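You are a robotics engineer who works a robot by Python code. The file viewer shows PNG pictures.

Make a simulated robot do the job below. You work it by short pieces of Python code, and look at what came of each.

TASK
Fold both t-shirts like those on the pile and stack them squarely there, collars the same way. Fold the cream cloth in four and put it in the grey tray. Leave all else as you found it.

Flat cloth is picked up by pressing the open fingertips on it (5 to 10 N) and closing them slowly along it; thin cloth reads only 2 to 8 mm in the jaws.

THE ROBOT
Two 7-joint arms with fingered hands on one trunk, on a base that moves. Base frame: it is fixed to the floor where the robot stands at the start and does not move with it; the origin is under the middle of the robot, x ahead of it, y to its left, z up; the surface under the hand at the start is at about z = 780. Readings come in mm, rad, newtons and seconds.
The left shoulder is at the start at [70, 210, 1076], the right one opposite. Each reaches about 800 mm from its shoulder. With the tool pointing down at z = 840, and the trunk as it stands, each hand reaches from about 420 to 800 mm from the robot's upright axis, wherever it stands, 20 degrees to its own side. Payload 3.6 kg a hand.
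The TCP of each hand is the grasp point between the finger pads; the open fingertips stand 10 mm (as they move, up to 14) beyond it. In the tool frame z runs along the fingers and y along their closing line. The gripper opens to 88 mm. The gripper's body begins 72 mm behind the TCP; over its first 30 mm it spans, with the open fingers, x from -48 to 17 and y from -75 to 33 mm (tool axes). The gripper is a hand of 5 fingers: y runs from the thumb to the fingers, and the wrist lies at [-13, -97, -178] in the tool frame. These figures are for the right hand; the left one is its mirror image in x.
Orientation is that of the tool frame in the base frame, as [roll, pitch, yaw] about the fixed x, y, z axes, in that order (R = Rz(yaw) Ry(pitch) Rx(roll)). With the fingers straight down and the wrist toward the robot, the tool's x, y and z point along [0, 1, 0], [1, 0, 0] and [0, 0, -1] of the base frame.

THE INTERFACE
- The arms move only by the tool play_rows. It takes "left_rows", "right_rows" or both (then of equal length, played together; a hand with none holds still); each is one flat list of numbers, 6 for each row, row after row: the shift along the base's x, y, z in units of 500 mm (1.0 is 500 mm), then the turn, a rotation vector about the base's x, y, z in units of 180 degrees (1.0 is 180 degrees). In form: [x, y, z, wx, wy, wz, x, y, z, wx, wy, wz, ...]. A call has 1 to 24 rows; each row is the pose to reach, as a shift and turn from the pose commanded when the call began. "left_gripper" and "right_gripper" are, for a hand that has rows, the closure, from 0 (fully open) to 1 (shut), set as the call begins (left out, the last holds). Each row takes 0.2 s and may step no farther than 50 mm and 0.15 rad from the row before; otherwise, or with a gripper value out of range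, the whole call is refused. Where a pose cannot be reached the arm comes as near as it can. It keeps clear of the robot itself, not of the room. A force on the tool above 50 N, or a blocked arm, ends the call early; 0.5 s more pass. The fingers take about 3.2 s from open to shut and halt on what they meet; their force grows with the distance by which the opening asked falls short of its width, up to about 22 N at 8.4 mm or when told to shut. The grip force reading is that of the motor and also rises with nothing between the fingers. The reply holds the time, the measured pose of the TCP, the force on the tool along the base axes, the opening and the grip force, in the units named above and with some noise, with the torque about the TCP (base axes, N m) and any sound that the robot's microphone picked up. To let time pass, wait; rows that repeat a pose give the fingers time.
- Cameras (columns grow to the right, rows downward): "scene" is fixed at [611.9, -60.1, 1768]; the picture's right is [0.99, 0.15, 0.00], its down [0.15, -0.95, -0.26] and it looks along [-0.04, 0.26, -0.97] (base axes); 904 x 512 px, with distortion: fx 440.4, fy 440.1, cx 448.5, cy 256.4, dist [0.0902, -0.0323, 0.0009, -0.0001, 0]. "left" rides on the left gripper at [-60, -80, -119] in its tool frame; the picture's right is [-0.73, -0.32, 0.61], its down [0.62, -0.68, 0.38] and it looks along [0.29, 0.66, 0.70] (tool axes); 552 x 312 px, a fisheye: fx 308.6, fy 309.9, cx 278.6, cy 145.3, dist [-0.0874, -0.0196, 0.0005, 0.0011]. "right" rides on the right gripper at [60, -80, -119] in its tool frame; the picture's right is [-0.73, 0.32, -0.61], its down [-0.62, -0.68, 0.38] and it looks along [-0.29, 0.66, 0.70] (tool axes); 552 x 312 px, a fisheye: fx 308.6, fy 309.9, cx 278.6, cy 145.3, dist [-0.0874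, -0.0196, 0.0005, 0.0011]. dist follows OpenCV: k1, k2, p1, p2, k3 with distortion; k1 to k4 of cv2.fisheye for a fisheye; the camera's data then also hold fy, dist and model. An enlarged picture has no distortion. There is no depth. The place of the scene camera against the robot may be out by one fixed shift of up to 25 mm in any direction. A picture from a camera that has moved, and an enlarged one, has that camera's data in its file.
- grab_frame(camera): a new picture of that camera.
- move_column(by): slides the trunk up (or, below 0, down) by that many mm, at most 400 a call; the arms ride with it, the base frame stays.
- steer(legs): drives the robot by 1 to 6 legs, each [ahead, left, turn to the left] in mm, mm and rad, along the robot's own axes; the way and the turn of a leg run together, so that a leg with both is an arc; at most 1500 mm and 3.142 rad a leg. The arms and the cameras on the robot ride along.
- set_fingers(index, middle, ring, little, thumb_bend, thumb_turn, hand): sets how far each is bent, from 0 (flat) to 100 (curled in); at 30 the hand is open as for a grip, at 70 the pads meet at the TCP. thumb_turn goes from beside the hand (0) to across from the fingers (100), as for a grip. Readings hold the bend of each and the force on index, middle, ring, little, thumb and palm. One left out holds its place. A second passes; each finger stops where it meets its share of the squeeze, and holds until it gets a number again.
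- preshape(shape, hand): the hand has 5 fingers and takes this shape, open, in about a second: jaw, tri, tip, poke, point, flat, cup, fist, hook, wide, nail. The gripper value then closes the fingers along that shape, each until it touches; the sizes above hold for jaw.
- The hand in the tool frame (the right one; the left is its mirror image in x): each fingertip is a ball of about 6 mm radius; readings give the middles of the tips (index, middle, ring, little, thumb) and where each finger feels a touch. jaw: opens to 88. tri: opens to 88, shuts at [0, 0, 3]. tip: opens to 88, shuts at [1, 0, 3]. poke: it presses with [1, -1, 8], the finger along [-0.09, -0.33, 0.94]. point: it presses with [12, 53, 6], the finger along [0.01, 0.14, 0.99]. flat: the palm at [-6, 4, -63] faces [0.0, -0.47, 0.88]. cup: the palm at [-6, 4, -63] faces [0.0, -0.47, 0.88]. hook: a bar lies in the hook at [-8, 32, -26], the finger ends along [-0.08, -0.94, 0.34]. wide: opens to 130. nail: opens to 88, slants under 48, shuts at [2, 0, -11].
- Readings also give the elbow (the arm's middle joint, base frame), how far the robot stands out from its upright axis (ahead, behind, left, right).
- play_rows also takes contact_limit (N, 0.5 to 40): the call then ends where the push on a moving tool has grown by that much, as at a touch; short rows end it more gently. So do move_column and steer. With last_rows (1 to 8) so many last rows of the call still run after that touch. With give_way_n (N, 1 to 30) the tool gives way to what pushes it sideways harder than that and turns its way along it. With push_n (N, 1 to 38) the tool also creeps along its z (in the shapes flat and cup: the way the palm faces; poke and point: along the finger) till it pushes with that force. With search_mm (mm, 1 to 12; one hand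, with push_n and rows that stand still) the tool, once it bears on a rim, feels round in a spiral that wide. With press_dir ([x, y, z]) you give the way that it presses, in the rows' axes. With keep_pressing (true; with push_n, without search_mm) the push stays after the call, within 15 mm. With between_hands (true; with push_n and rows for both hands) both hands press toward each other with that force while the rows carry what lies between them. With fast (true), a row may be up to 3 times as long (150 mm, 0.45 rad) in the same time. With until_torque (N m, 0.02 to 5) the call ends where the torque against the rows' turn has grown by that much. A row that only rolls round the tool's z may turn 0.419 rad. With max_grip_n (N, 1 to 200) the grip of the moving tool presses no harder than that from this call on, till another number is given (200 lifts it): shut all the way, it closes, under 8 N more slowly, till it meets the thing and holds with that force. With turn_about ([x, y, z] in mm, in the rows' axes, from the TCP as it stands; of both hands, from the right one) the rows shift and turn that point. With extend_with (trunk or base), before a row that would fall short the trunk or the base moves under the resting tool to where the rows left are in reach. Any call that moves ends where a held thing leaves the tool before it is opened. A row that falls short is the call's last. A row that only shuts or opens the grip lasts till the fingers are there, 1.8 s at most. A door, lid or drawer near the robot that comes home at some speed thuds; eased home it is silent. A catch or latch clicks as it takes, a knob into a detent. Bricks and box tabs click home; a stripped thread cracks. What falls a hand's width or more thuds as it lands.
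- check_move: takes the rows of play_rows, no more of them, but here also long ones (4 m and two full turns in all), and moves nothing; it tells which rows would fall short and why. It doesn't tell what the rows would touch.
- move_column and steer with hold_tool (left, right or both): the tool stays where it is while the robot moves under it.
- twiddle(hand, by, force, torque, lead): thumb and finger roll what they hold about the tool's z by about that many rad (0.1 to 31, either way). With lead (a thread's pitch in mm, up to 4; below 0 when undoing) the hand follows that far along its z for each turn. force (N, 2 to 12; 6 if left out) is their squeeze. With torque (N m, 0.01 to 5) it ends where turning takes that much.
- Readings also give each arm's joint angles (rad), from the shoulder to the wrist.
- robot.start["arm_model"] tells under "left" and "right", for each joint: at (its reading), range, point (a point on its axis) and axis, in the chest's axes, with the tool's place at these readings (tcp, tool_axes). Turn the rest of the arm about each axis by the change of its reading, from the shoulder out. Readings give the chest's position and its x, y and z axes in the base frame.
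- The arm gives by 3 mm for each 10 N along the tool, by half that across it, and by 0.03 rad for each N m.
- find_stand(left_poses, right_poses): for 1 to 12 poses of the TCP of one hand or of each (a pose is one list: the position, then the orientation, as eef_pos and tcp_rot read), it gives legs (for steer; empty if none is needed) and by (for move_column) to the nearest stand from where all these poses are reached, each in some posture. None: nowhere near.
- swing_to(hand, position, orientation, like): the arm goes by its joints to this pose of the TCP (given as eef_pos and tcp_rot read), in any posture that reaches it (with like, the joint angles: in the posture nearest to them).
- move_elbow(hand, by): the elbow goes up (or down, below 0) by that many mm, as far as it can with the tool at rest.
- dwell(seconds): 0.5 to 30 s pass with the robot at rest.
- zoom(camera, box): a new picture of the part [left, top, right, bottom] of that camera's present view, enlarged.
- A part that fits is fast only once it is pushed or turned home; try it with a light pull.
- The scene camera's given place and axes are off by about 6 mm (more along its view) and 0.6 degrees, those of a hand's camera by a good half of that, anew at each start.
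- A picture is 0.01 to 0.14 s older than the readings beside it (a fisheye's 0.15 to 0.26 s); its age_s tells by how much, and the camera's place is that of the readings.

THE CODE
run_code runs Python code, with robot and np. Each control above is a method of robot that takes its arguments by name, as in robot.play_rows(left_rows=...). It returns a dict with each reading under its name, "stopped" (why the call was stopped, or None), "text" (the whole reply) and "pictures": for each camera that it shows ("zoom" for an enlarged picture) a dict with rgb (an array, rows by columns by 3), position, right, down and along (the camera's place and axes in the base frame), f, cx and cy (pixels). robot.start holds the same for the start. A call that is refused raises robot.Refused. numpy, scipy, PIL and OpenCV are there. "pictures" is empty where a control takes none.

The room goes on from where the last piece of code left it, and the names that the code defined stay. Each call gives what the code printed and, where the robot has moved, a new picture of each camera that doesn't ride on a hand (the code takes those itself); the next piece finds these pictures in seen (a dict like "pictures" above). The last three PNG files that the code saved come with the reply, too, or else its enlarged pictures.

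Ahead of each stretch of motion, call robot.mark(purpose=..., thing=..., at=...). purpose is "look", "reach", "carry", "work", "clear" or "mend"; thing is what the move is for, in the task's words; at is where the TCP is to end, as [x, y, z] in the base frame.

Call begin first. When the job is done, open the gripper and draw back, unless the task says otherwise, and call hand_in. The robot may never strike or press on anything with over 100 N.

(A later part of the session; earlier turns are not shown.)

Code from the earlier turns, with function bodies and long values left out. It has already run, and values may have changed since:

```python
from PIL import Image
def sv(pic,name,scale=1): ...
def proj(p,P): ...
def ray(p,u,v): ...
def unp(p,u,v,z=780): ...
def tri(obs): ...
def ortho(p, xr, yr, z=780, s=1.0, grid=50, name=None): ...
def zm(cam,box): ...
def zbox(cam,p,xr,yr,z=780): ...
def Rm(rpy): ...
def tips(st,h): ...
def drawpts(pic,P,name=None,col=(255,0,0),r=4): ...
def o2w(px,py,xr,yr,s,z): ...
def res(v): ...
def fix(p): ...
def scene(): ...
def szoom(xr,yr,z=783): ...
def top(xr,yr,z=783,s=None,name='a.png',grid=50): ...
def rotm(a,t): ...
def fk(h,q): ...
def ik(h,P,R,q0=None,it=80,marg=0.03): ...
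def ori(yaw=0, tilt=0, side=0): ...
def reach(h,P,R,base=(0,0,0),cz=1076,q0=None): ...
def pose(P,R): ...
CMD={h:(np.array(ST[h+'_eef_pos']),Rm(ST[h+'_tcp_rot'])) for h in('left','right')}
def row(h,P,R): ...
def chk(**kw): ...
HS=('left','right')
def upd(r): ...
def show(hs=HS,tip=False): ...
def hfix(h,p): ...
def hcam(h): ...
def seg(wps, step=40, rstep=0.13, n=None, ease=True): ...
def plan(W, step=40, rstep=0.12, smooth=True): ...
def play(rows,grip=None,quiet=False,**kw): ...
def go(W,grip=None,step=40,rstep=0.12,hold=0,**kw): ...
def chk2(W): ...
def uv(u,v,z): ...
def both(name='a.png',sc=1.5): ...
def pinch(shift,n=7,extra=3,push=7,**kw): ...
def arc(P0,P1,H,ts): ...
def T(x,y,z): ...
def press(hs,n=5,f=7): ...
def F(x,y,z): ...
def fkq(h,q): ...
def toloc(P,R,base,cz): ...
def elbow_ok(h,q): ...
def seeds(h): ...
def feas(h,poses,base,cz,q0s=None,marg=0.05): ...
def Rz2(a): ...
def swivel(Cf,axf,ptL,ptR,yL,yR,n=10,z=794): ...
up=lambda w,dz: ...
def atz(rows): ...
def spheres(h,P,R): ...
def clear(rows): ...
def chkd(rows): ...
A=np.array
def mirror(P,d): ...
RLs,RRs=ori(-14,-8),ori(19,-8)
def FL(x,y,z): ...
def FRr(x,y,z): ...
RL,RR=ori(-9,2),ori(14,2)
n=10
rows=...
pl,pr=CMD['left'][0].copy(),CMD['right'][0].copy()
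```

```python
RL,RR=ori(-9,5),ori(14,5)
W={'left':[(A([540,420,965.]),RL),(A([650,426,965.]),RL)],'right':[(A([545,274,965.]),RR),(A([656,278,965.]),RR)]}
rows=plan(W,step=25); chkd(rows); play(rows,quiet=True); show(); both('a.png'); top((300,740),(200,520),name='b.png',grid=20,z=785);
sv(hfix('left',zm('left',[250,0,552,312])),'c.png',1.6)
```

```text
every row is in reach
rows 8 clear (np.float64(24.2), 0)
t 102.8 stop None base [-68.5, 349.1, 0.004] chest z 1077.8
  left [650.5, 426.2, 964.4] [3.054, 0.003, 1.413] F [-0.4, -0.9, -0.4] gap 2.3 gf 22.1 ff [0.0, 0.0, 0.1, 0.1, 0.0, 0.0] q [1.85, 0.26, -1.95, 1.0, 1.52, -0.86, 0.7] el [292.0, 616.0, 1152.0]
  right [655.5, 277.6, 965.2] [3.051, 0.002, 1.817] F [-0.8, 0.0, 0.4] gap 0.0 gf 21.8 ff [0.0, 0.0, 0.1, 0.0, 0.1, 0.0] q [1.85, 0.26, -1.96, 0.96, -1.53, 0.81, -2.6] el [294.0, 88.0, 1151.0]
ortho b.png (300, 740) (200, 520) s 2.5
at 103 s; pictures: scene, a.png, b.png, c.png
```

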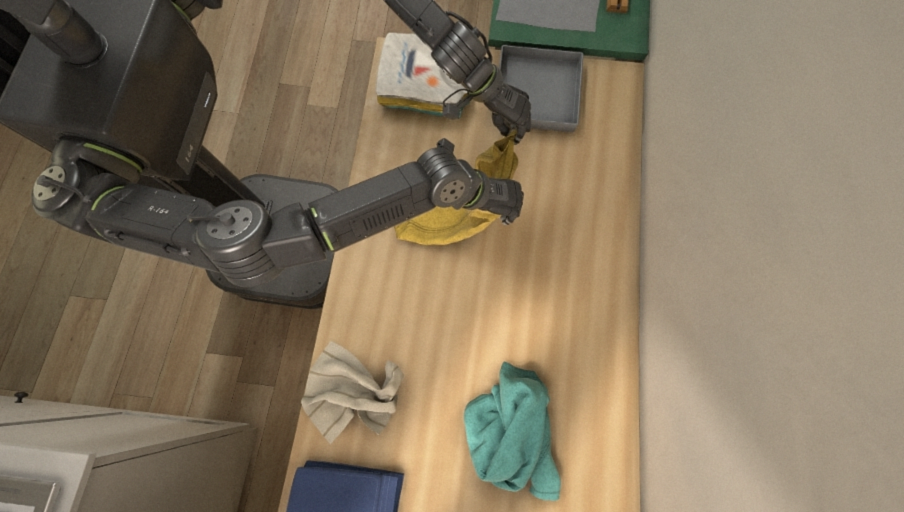

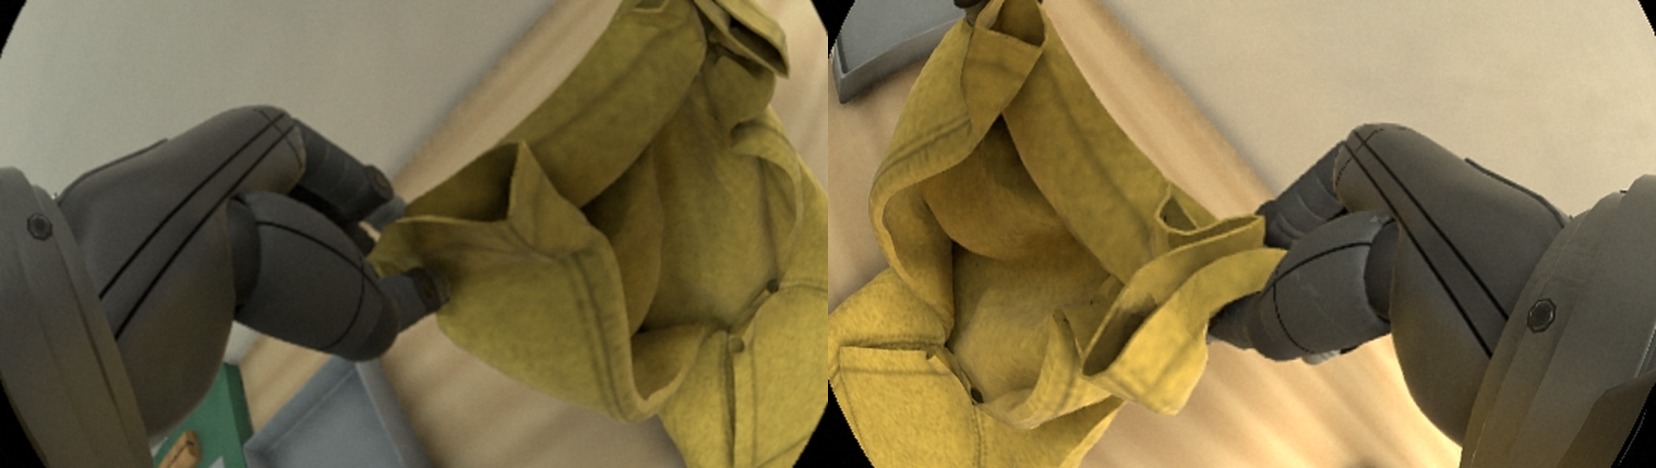

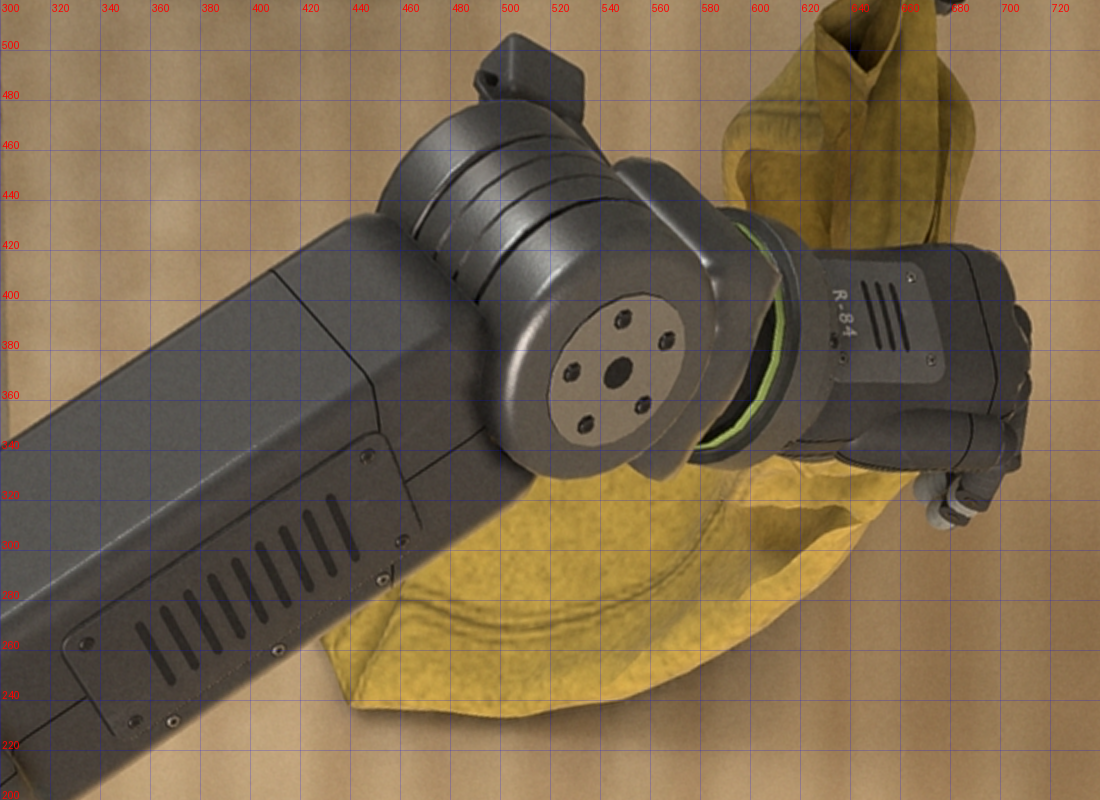

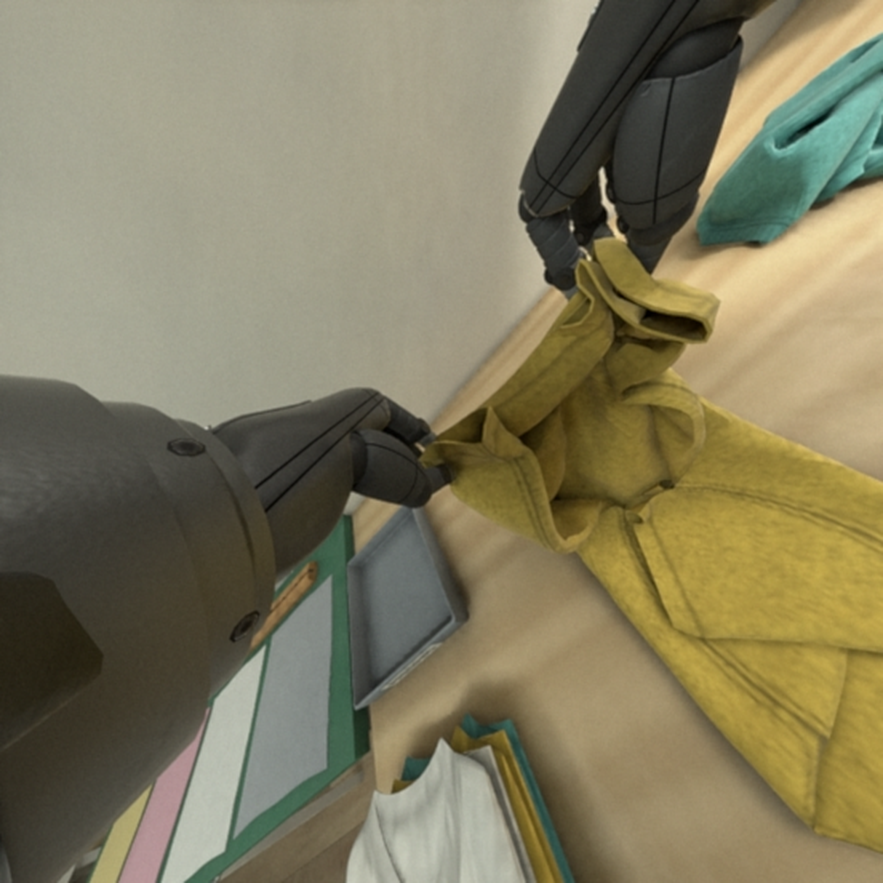

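```python
zl=hfix('left',zm('left',[400,150,552,312])); zr=hfix('right',zm('right',[0,150,152,312]))
a=ortho(zl,(380,700),(200,470),785,2.4,20); b=ortho(zr,(380,700),(200,470),785,2.4,20)
Wm=Image.new('RGB',(1536,648)); Wm.paste(a,(0,0)); Wm.paste(b,(768,0)); Wm.save('a.png')
zl=hfix('left',zm('left',[250,0,552,312])); zr=hfix('right',zm('right',[0,0,302,312]))
a=ortho(zl,(380,700),(200,470),785,2.4,20); b=ortho(zr,(380,700),(200,470),785,2.4,20)
Wm=Image.new('RGB',(1536,648)); Wm.paste(a,(0,0)); Wm.paste(b,(768,0)); Wm.save('b.png')
```

```text
at 103 s; pictures: a.png, b.png
```

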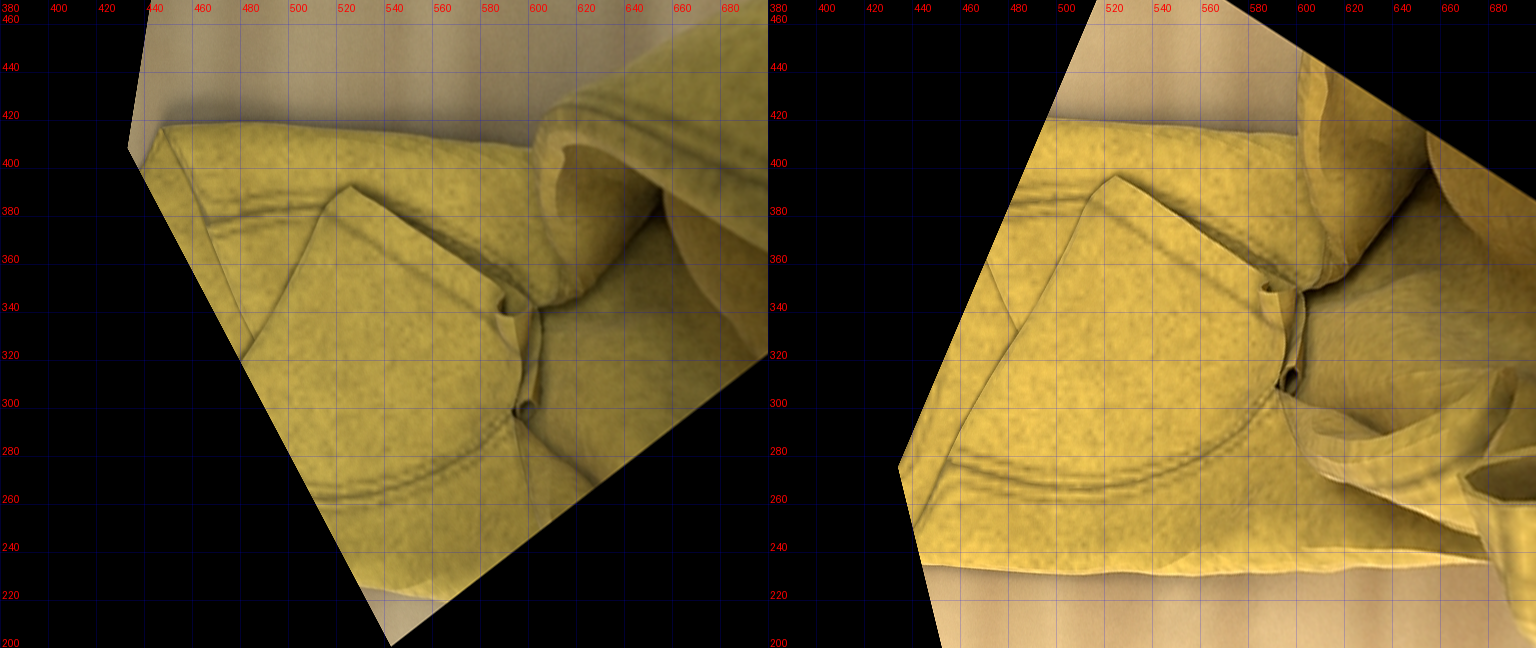

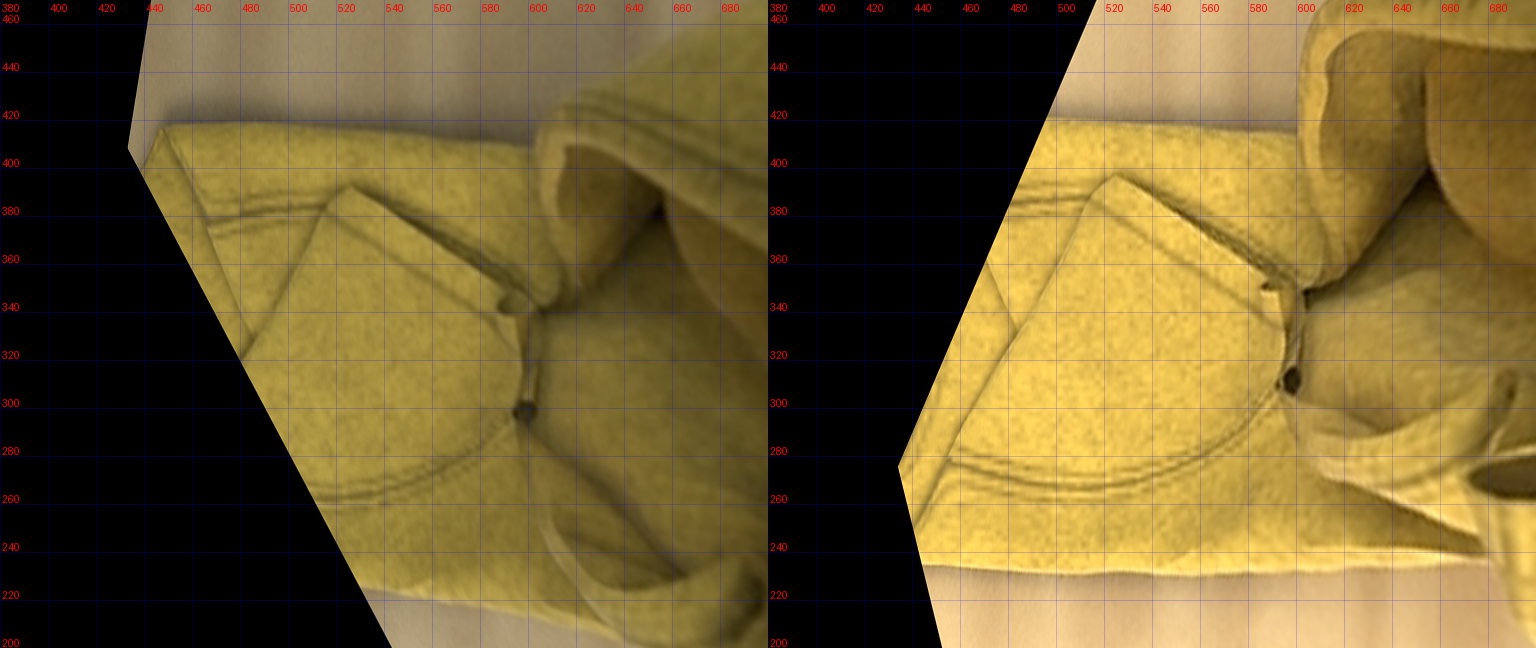

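```python
robot.mark(purpose='work',thing='yellow t-shirt',at=[480,400,808])
pl,pr=CMD['left'][0].copy(),CMD['right'][0].copy()
def qarc(P0,P1,t):
    s=np.sin(t*np.pi/2); c=np.cos(t*np.pi/2); k=min(1,t*2.2); k=k*k*(3-2*k)
    return A([P0[0]+(P1[0]-P0[0])*s, P0[1]+(P1[1]-8*(1-s)-P0[1])*k, P1[2]+(P0[2]-P1[2])*c])
ts=np.linspace(0,1,17)[1:]
rows={'left':[(qarc(pl,A([481,401,809.]),t),ori(-9-3.5*t,5+25*t)) for t in ts],'right':[(qarc(pr,A([474,255,809.]),t),ori(14-6*t,5+25*t)) for t in ts]}
chkd(rows); play(rows,quiet=True); show(); both('a.png'); top((340,740),(200,480),name='b.png',grid=20,z=790);
```

```text
right hand would fall short: row 13, 14, 15, 16 (row 13: joint 5 at its end (1 is at the shoulder); short by 10.0 mm and 0.017 rad; another posture of the arm reaches the last pose; with extend_with the robot looks for a place from which the rows are in reach)
rows 16 clear (np.float64(31.8), 0)
t 106.5 stop None base [-68.6, 349.1, 0.004] chest z 1077.4
  left [487.9, 400.9, 854.2] [2.7, 0.0, 1.372] F [0.1, -0.9, -0.6] gap 2.2 gf 22.0 ff [0.0, 0.1, 0.1, 0.0, 0.0, 0.1] q [1.75, 0.54, -2.13, 2.04, 0.26, -1.11, 1.9] el [272.1, 699.0, 1112.0]
  right [485.6, 254.6, 864.2] [2.719, -0.003, 1.735] F [-0.1, -0.1, 0.3] gap 0.0 gf 22.4 ff [0.0, 0.0, 0.0, 0.0, 0.1, 0.0] q [1.77, 0.7, -2.11, 2.11, -2.86, 1.08, -1.32] el [248.0, -38.0, 1111.0]
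ortho b.png (340, 740) (200, 480) s 2.75
at 106 s; pictures: scene, a.png, b.png
```

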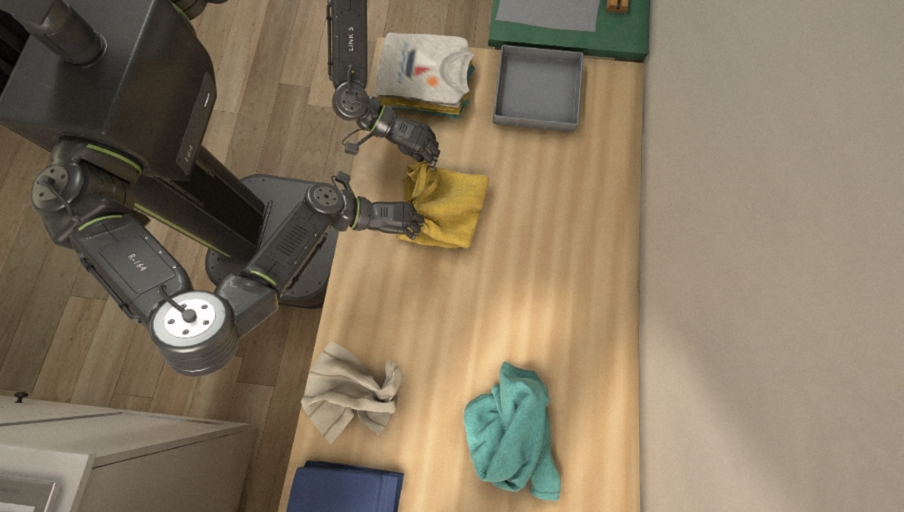

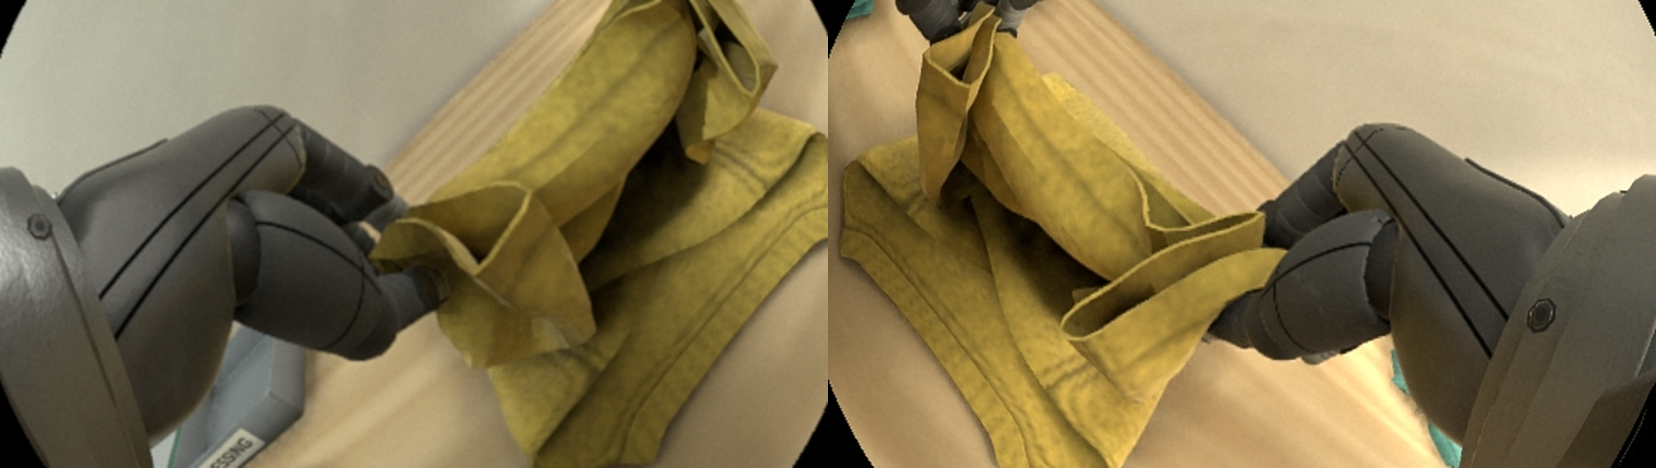

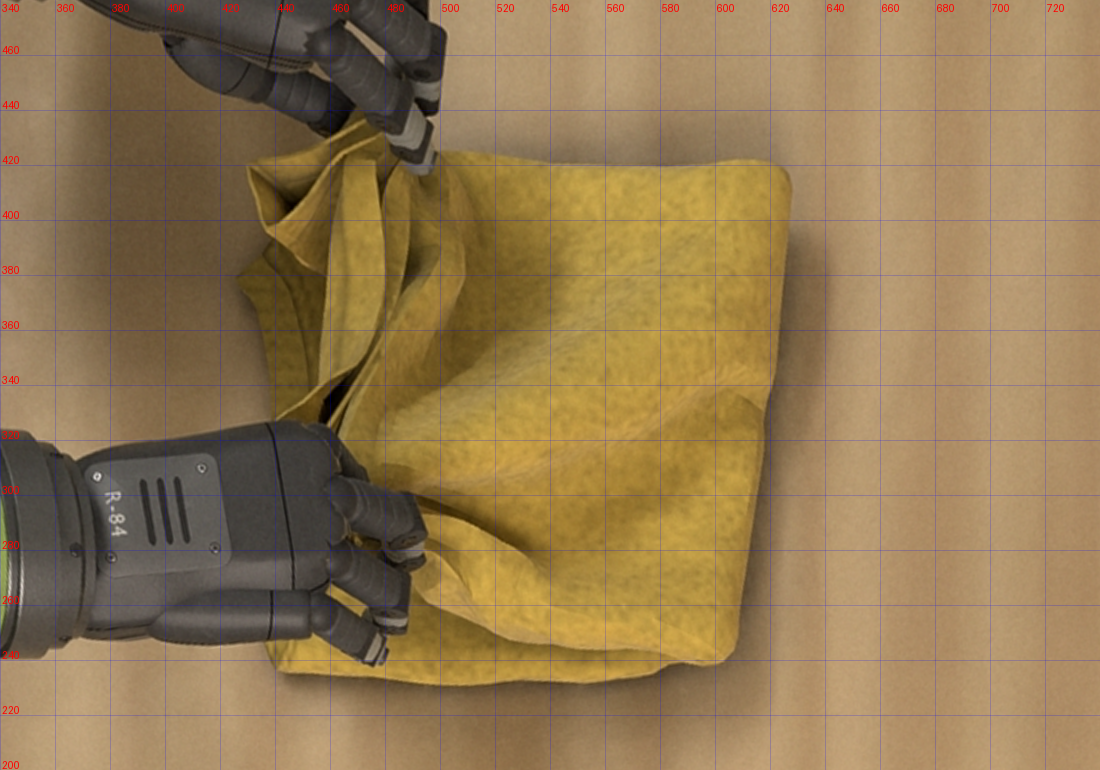

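```python
def okrows(rows):
    n=len(next(iter(rows.values()))); ix=np.unique(np.linspace(0,n-1,min(n,24)).round().astype(int))
    a={h+'_rows':[float(x) for i in ix for x in row(h,*v[i])] for h,v in rows.items()}
    t=robot.check_move(**a)['text']; ok='every row is in reach' in t; c=clear(rows)
    if not ok: print('\n'.join(l for l in t.split('\n') if 'fingertips at' not in l))
    if c[0]<5: print('CLEARANCE',c); ok=False
    return ok
class Bad(Exception): pass
def do(rows,grip=None,**kw):
    if not okrows(rows): raise Bad('not played')
    r=play(rows,grip,quiet=True,**kw)
    if 'out of reach' in r['text']: print([l for l in r['text'].split('\n') if 'out of reach' in l]); raise Bad('fell short')
    return r
def mv(W,grip=None,step=40,rstep=0.12,hold=0,**kw):
    rows=plan(W,step,rstep)
    for h in rows: rows[h]+=[rows[h][-1]]*hold
    return do(rows,grip,**kw)
robot.mark(purpose='mend',thing='yellow t-shirt',at=[700,392,880])
mv({'left':[(A([560,397,905.]),ori(-12,12)),(A([640,393,915.]),ori(-12,5)),(A([688,390,880.]),ori(-12,5))],
    'right':[(A([555,251,900.]),ori(8,12)),(A([632,247,905.]),ori(8,5)),(A([680,244,868.]),ori(8,5))]},step=25)
show(); both('a.png'); top((340,780),(180,480),name='b.png',grid=20,z=785); sv(hfix('left',zm('left',[250,0,552,312])),'c.png',1.6)
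```

```text
t 109.7 stop None base [-68.6, 349.1, 0.004] chest z 1077.4
  left [690.7, 389.5, 879.7] [3.051, -0.002, 1.356] F [0.1, -0.7, -0.4] gap 2.2 gf 22.1 ff [0.0, 0.0, 0.0, 0.1, 0.0, 0.0] q [1.59, -0.03, -1.89, 0.43, 1.65, -0.74, 0.33] el [304.0, 524.0, 1075.0]
  right [680.9, 243.7, 867.7] [3.056, -0.002, 1.711] F [-0.2, 0.2, 0.3] gap 0.0 gf 21.6 ff [0.0, 0.0, 0.0, 0.0, 0.0, 0.0] q [1.66, 0.22, -1.99, 0.79, -1.61, 0.69, -2.55] el [304.0, 99.0, 1092.0]
ortho b.png (340, 780) (180, 480) s 2.5
at 110 s; pictures: scene, a.png, b.png, c.png
```

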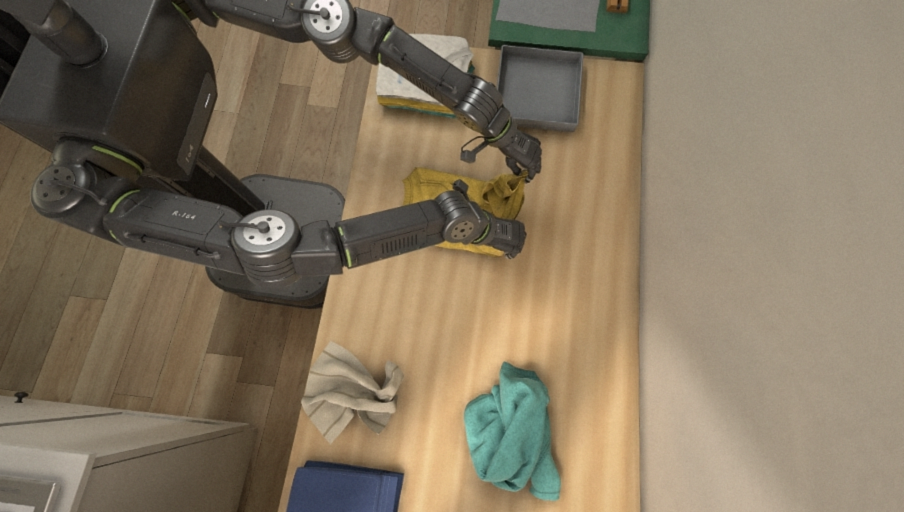

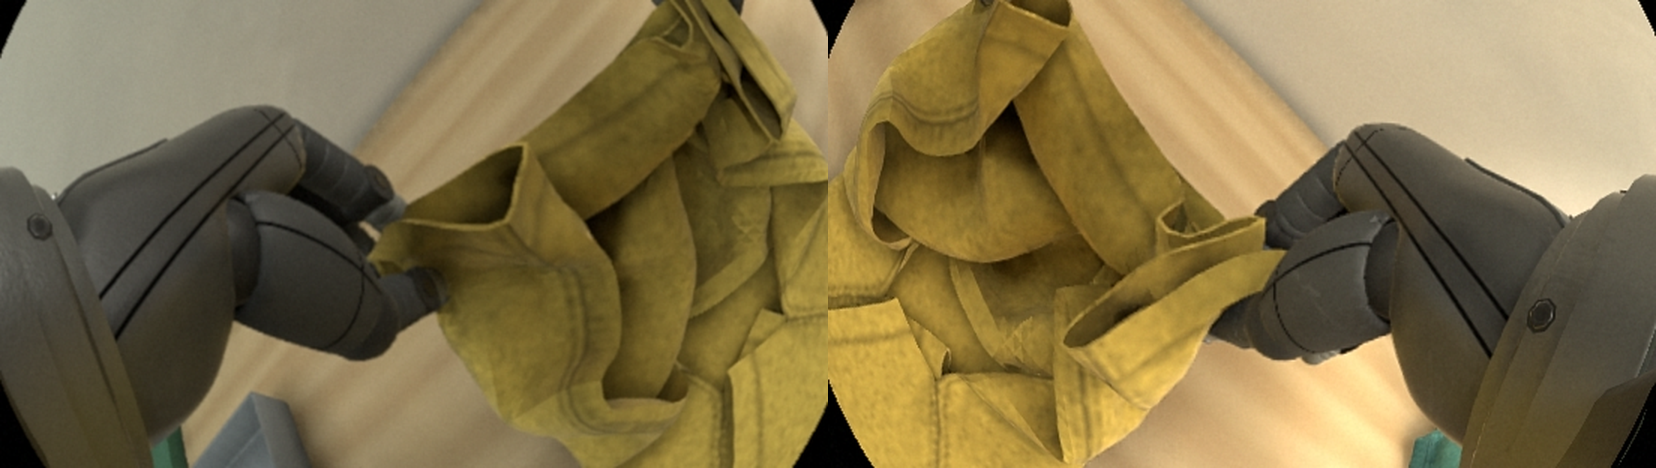

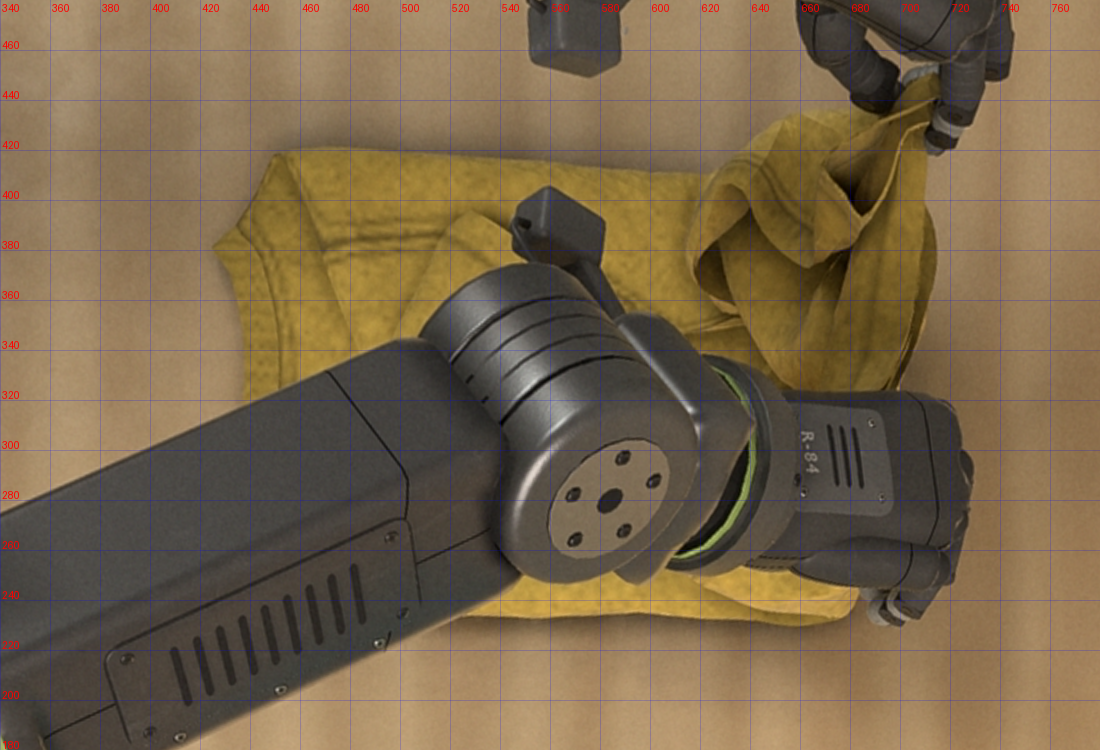

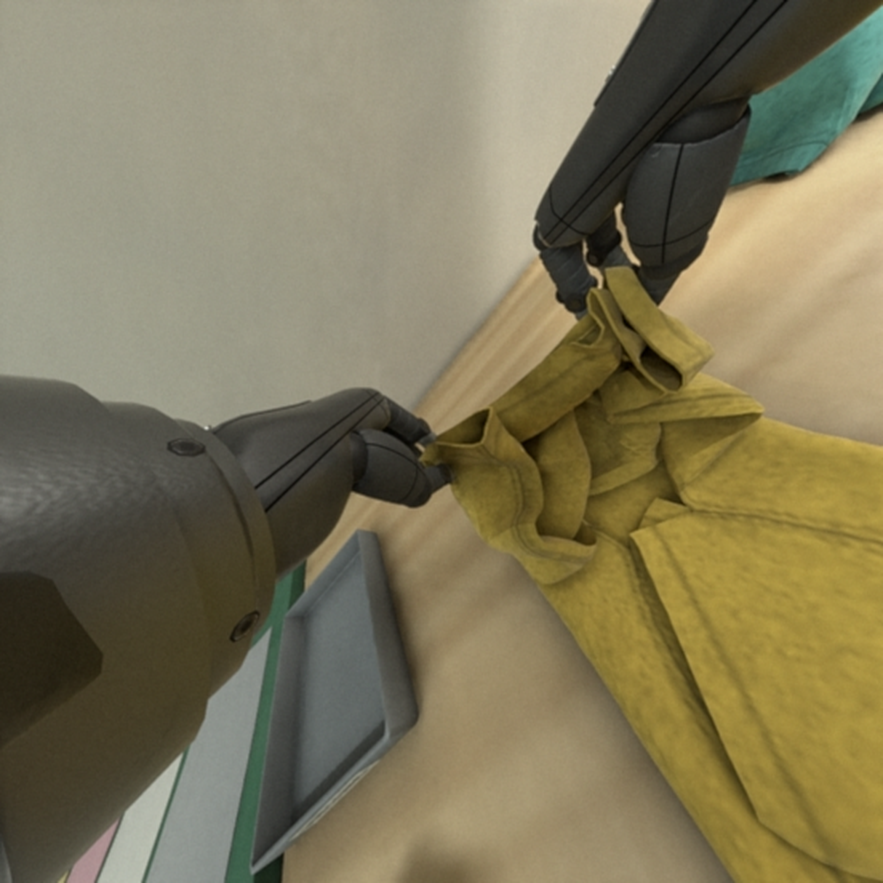

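```python
robot.mark(purpose='mend',thing='yellow t-shirt',at=[825,386,802])
r=upd(robot.steer(legs=[[185,-20,0]],hold_tool='both')); show()
mv({'left':[(A([770,386,852.]),ori(-12,-3)),(A([826,384,803.]),ori(-12,-10))],
    'right':[(A([752,240,845.]),ori(8,-3)),(A([808,238,803.]),ori(8,-10))]},step=22)
show(); both('a.png'); top((400,920),(160,480),name='b.png',grid=20,z=785);
```

```text
t 114.1 stop None base [110.7, 335.0, 0.002] chest z 1076.9
  left [685.2, 388.9, 879.9] [3.053, 0.0, 1.354] F [-0.3, -1.0, 0.2] gap 2.1 gf 21.8 ff [0.1, 0.0, 0.0, 0.1, 0.0, 0.0] q [1.96, 0.47, -2.16, 1.83, 1.0, -0.84, 1.46] el [449.0, 660.0, 1171.0]
  right [675.9, 242.5, 867.8] [3.056, -0.002, 1.707] F [-0.2, 0.2, 0.2] gap 0.0 gf 21.9 ff [0.0, 0.0, 0.1, 0.0, 0.0, 0.0] q [1.94, 0.56, -2.16, 1.9, -2.22, 0.9, -1.61] el [440.0, -20.9, 1161.0]
left hand would fall short: row 8 (row 8: the arm is stretched; short by 4.0 mm and 0.0 rad; the last pose is in reach with the trunk moved by -50.0 mm; with extend_with the robot looks for a place from which the rows are in reach)
Traceback (most recent call last):
  File "code53", line 4, in <module>
    mv({'left':[(A([770,386,852.]),ori(-12,-3)),(A([826,384,803.]),ori(-12,-10))],
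    ~~^^^^^^^^^^^^^^^^^^^^^^^^^^^^^^^^^^^^^^^^^^^^^^^^^^^^^^^^^^^^^^^^^^^^^^^^^^^^
  File "code52", line 18, in mv
    return do(rows,grip,**kw)
  File "code52", line 11, in do
    if not okrows(rows): raise Bad('not played')
                         ^^^^^^^^^^^^^^^^^^^^^^^
Bad: not played
at 114 s; pictures: scene
```

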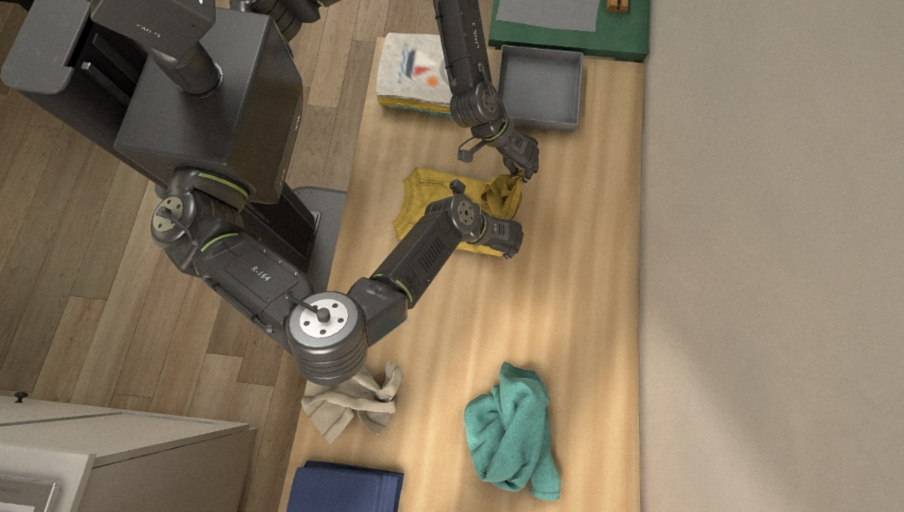

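```python
mv({'left':[(A([770,386,852.]),ori(-12,0)),(A([826,384,802.]),ori(-12,-5))],
    'right':[(A([752,240,845.]),ori(8,0)),(A([808,238,802.]),ori(8,-5))]},step=22)
show(); both('a.png'); top((400,920),(160,480),name='b.png',grid=20,z=785); sv(hfix('left',zm('left',[250,0,552,312])),'c.png',1.6)
```

```text
t 117.1 stop None base [110.6, 335.0, 0.002] chest z 1078.5
  left [825.7, 384.1, 801.5] [-3.06, 0.0, 1.358] F [0.0, -1.4, 0.4] gap 2.1 gf 22.0 ff [0.0, 0.0, 0.0, 0.0, 0.0, 0.1] q [1.53, 0.07, -1.94, 0.64, 1.6, -0.79, 0.46] el [487.0, 537.0, 1055.0]
  right [808.4, 238.4, 802.9] [-3.056, -0.003, 1.71] F [-1.0, -0.5, 1.5] gap 0.0 gf 21.9 ff [0.0, 0.1, 0.0, 0.1, 0.0, 0.0] q [1.62, 0.24, -2.06, 0.93, -1.61, 0.75, -2.44] el [485.0, 74.0, 1080.0]
ortho b.png (400, 920) (160, 480) s 2.115
at 117 s; pictures: scene, a.png, b.png, c.png
```

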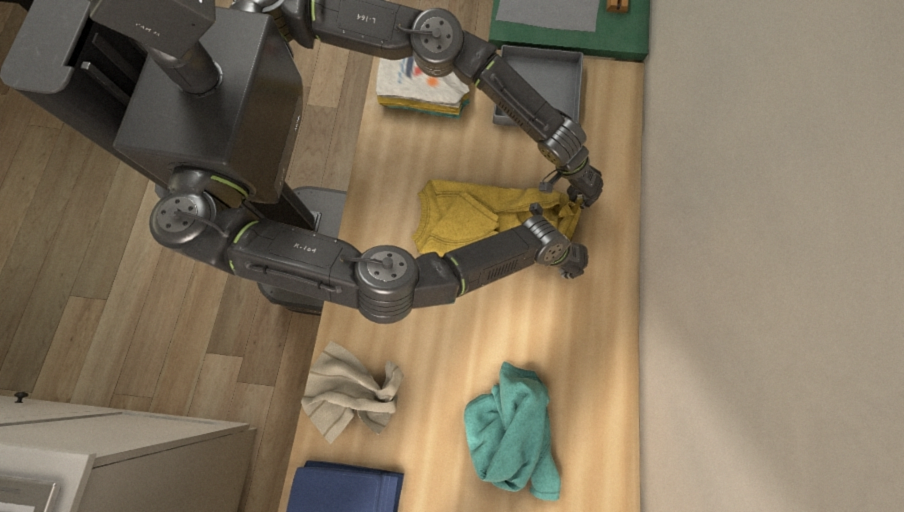

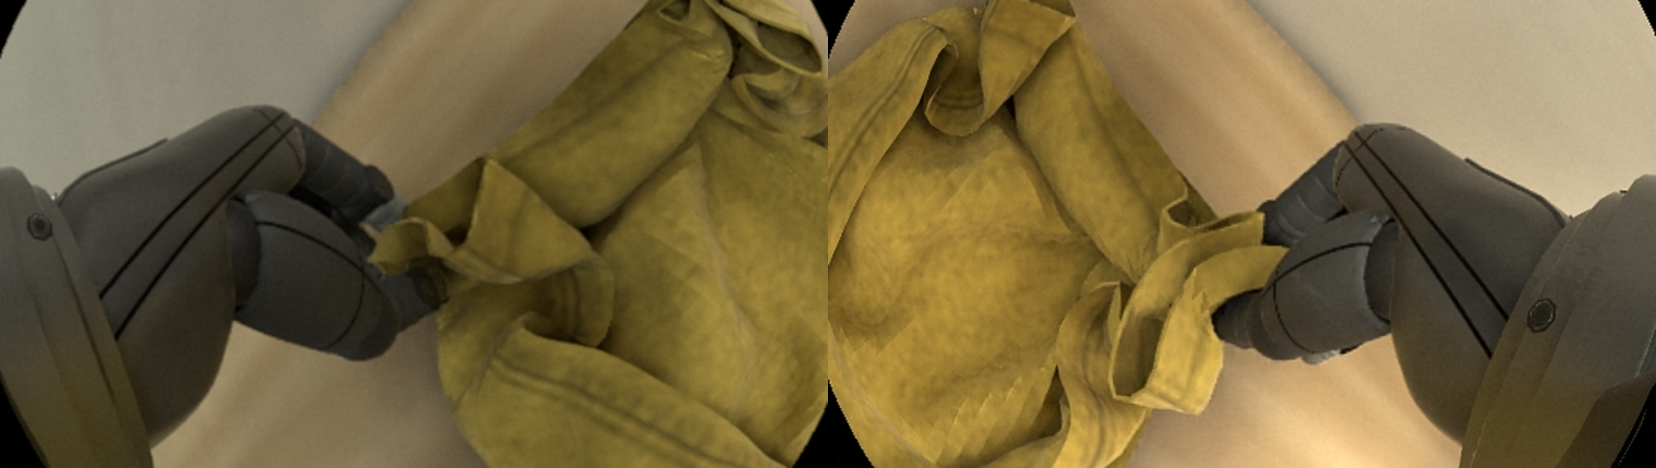

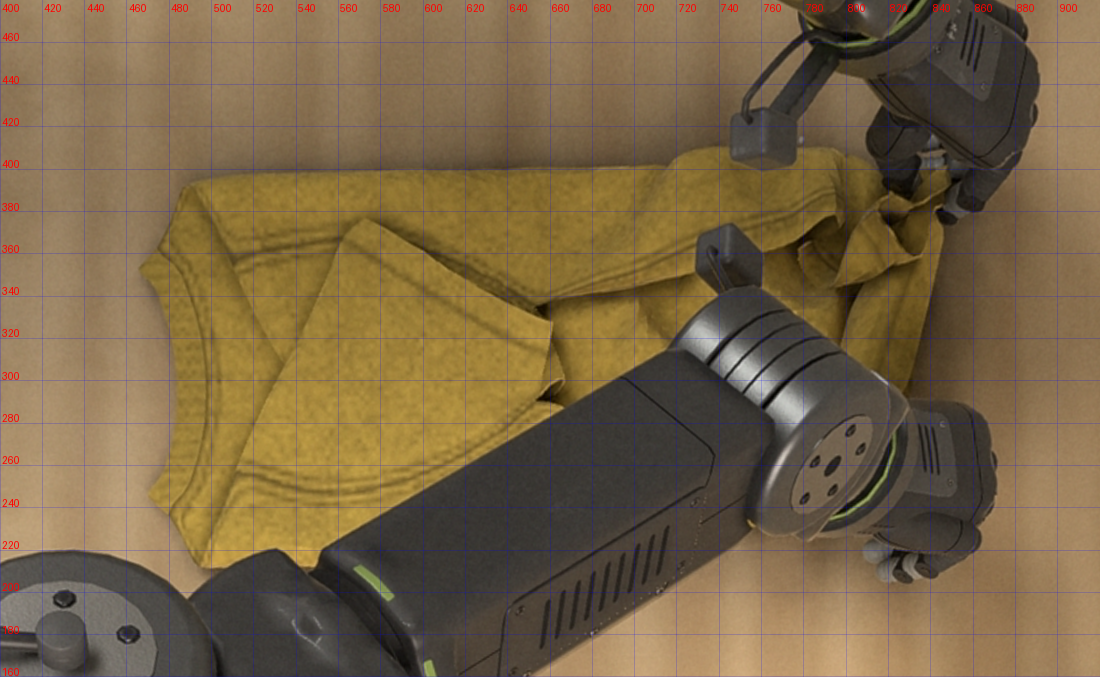

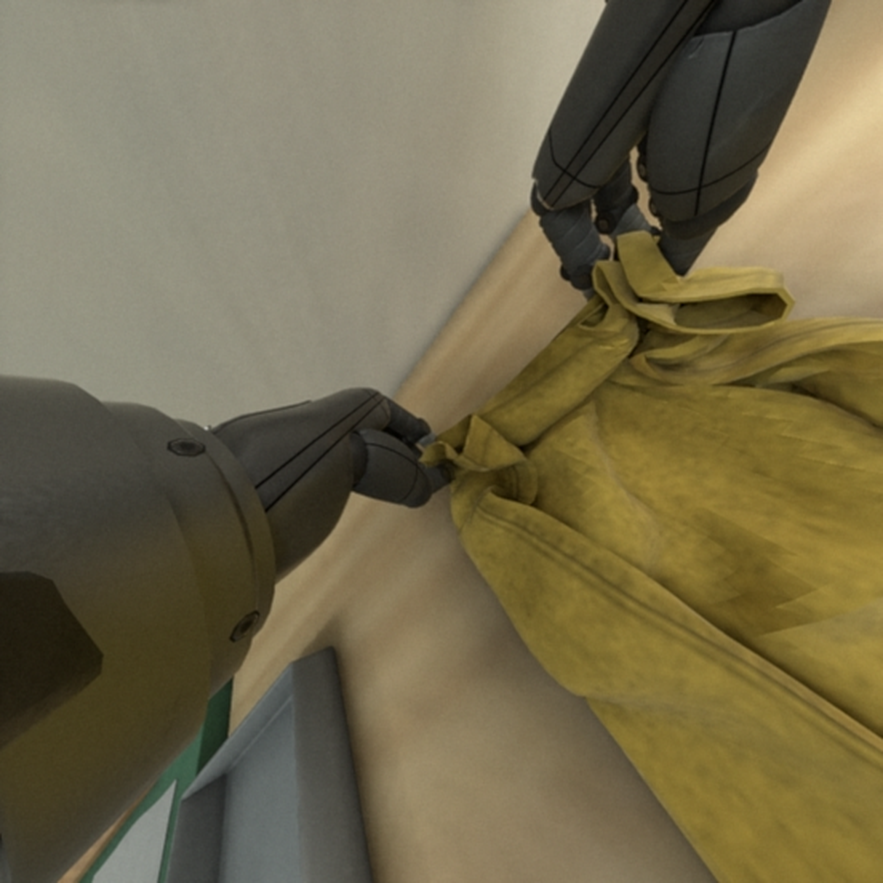

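```python
def release(gr,dz=(0,0,1,3,7,14,26,40),dxy=None,hs=HS):
    n=len(dz); rows={}
    for h in hs:
        d=np.zeros(2) if dxy is None else A(dxy[h],float)
        rows[h]=[(CMD[h][0]+np.r_[d*((i+1)/n)**1.5,z],CMD[h][1]) for i,z in enumerate(dz)]
    r=play(rows,grip={h:gr for h in hs},quiet=True)
    return r
robot.mark(purpose='mend',thing='yellow t-shirt',at=[826,384,850])
release(0.45,dz=(0,0,0,1,3,7,14,26,45)); show(); both('a.png'); top((440,960),(160,480),name='b.png',grid=20,z=785); sv(hfix('left',zm('left',[250,0,552,312])),'c.png',1.6)
```

```text
t 120.3 stop None base [110.6, 335.0, 0.002] chest z 1078.5
  left [825.9, 384.0, 846.6] [-3.058, 0.0, 1.358] F [0.1, -0.5, 0.2] gap 48.6 gf 0.2 ff [0.0, 0.0, 0.0, 0.1, 0.0, 0.0] q [1.61, 0.11, -1.9, 0.72, 1.59, -0.87, 0.48] el [488.0, 548.0, 1081.0]
  right [808.5, 238.4, 846.9] [-3.058, -0.002, 1.71] F [0.0, -0.5, -0.3] gap 48.1 gf 0.1 ff [0.1, 0.1, 0.0, 0.0, 0.0, 0.0] q [1.7, 0.26, -2.03, 0.99, -1.58, 0.82, -2.45] el [482.0, 67.0, 1105.0]
ortho b.png (440, 960) (160, 480) s 2.115
at 120 s; pictures: scene, a.png, b.png, c.png
```

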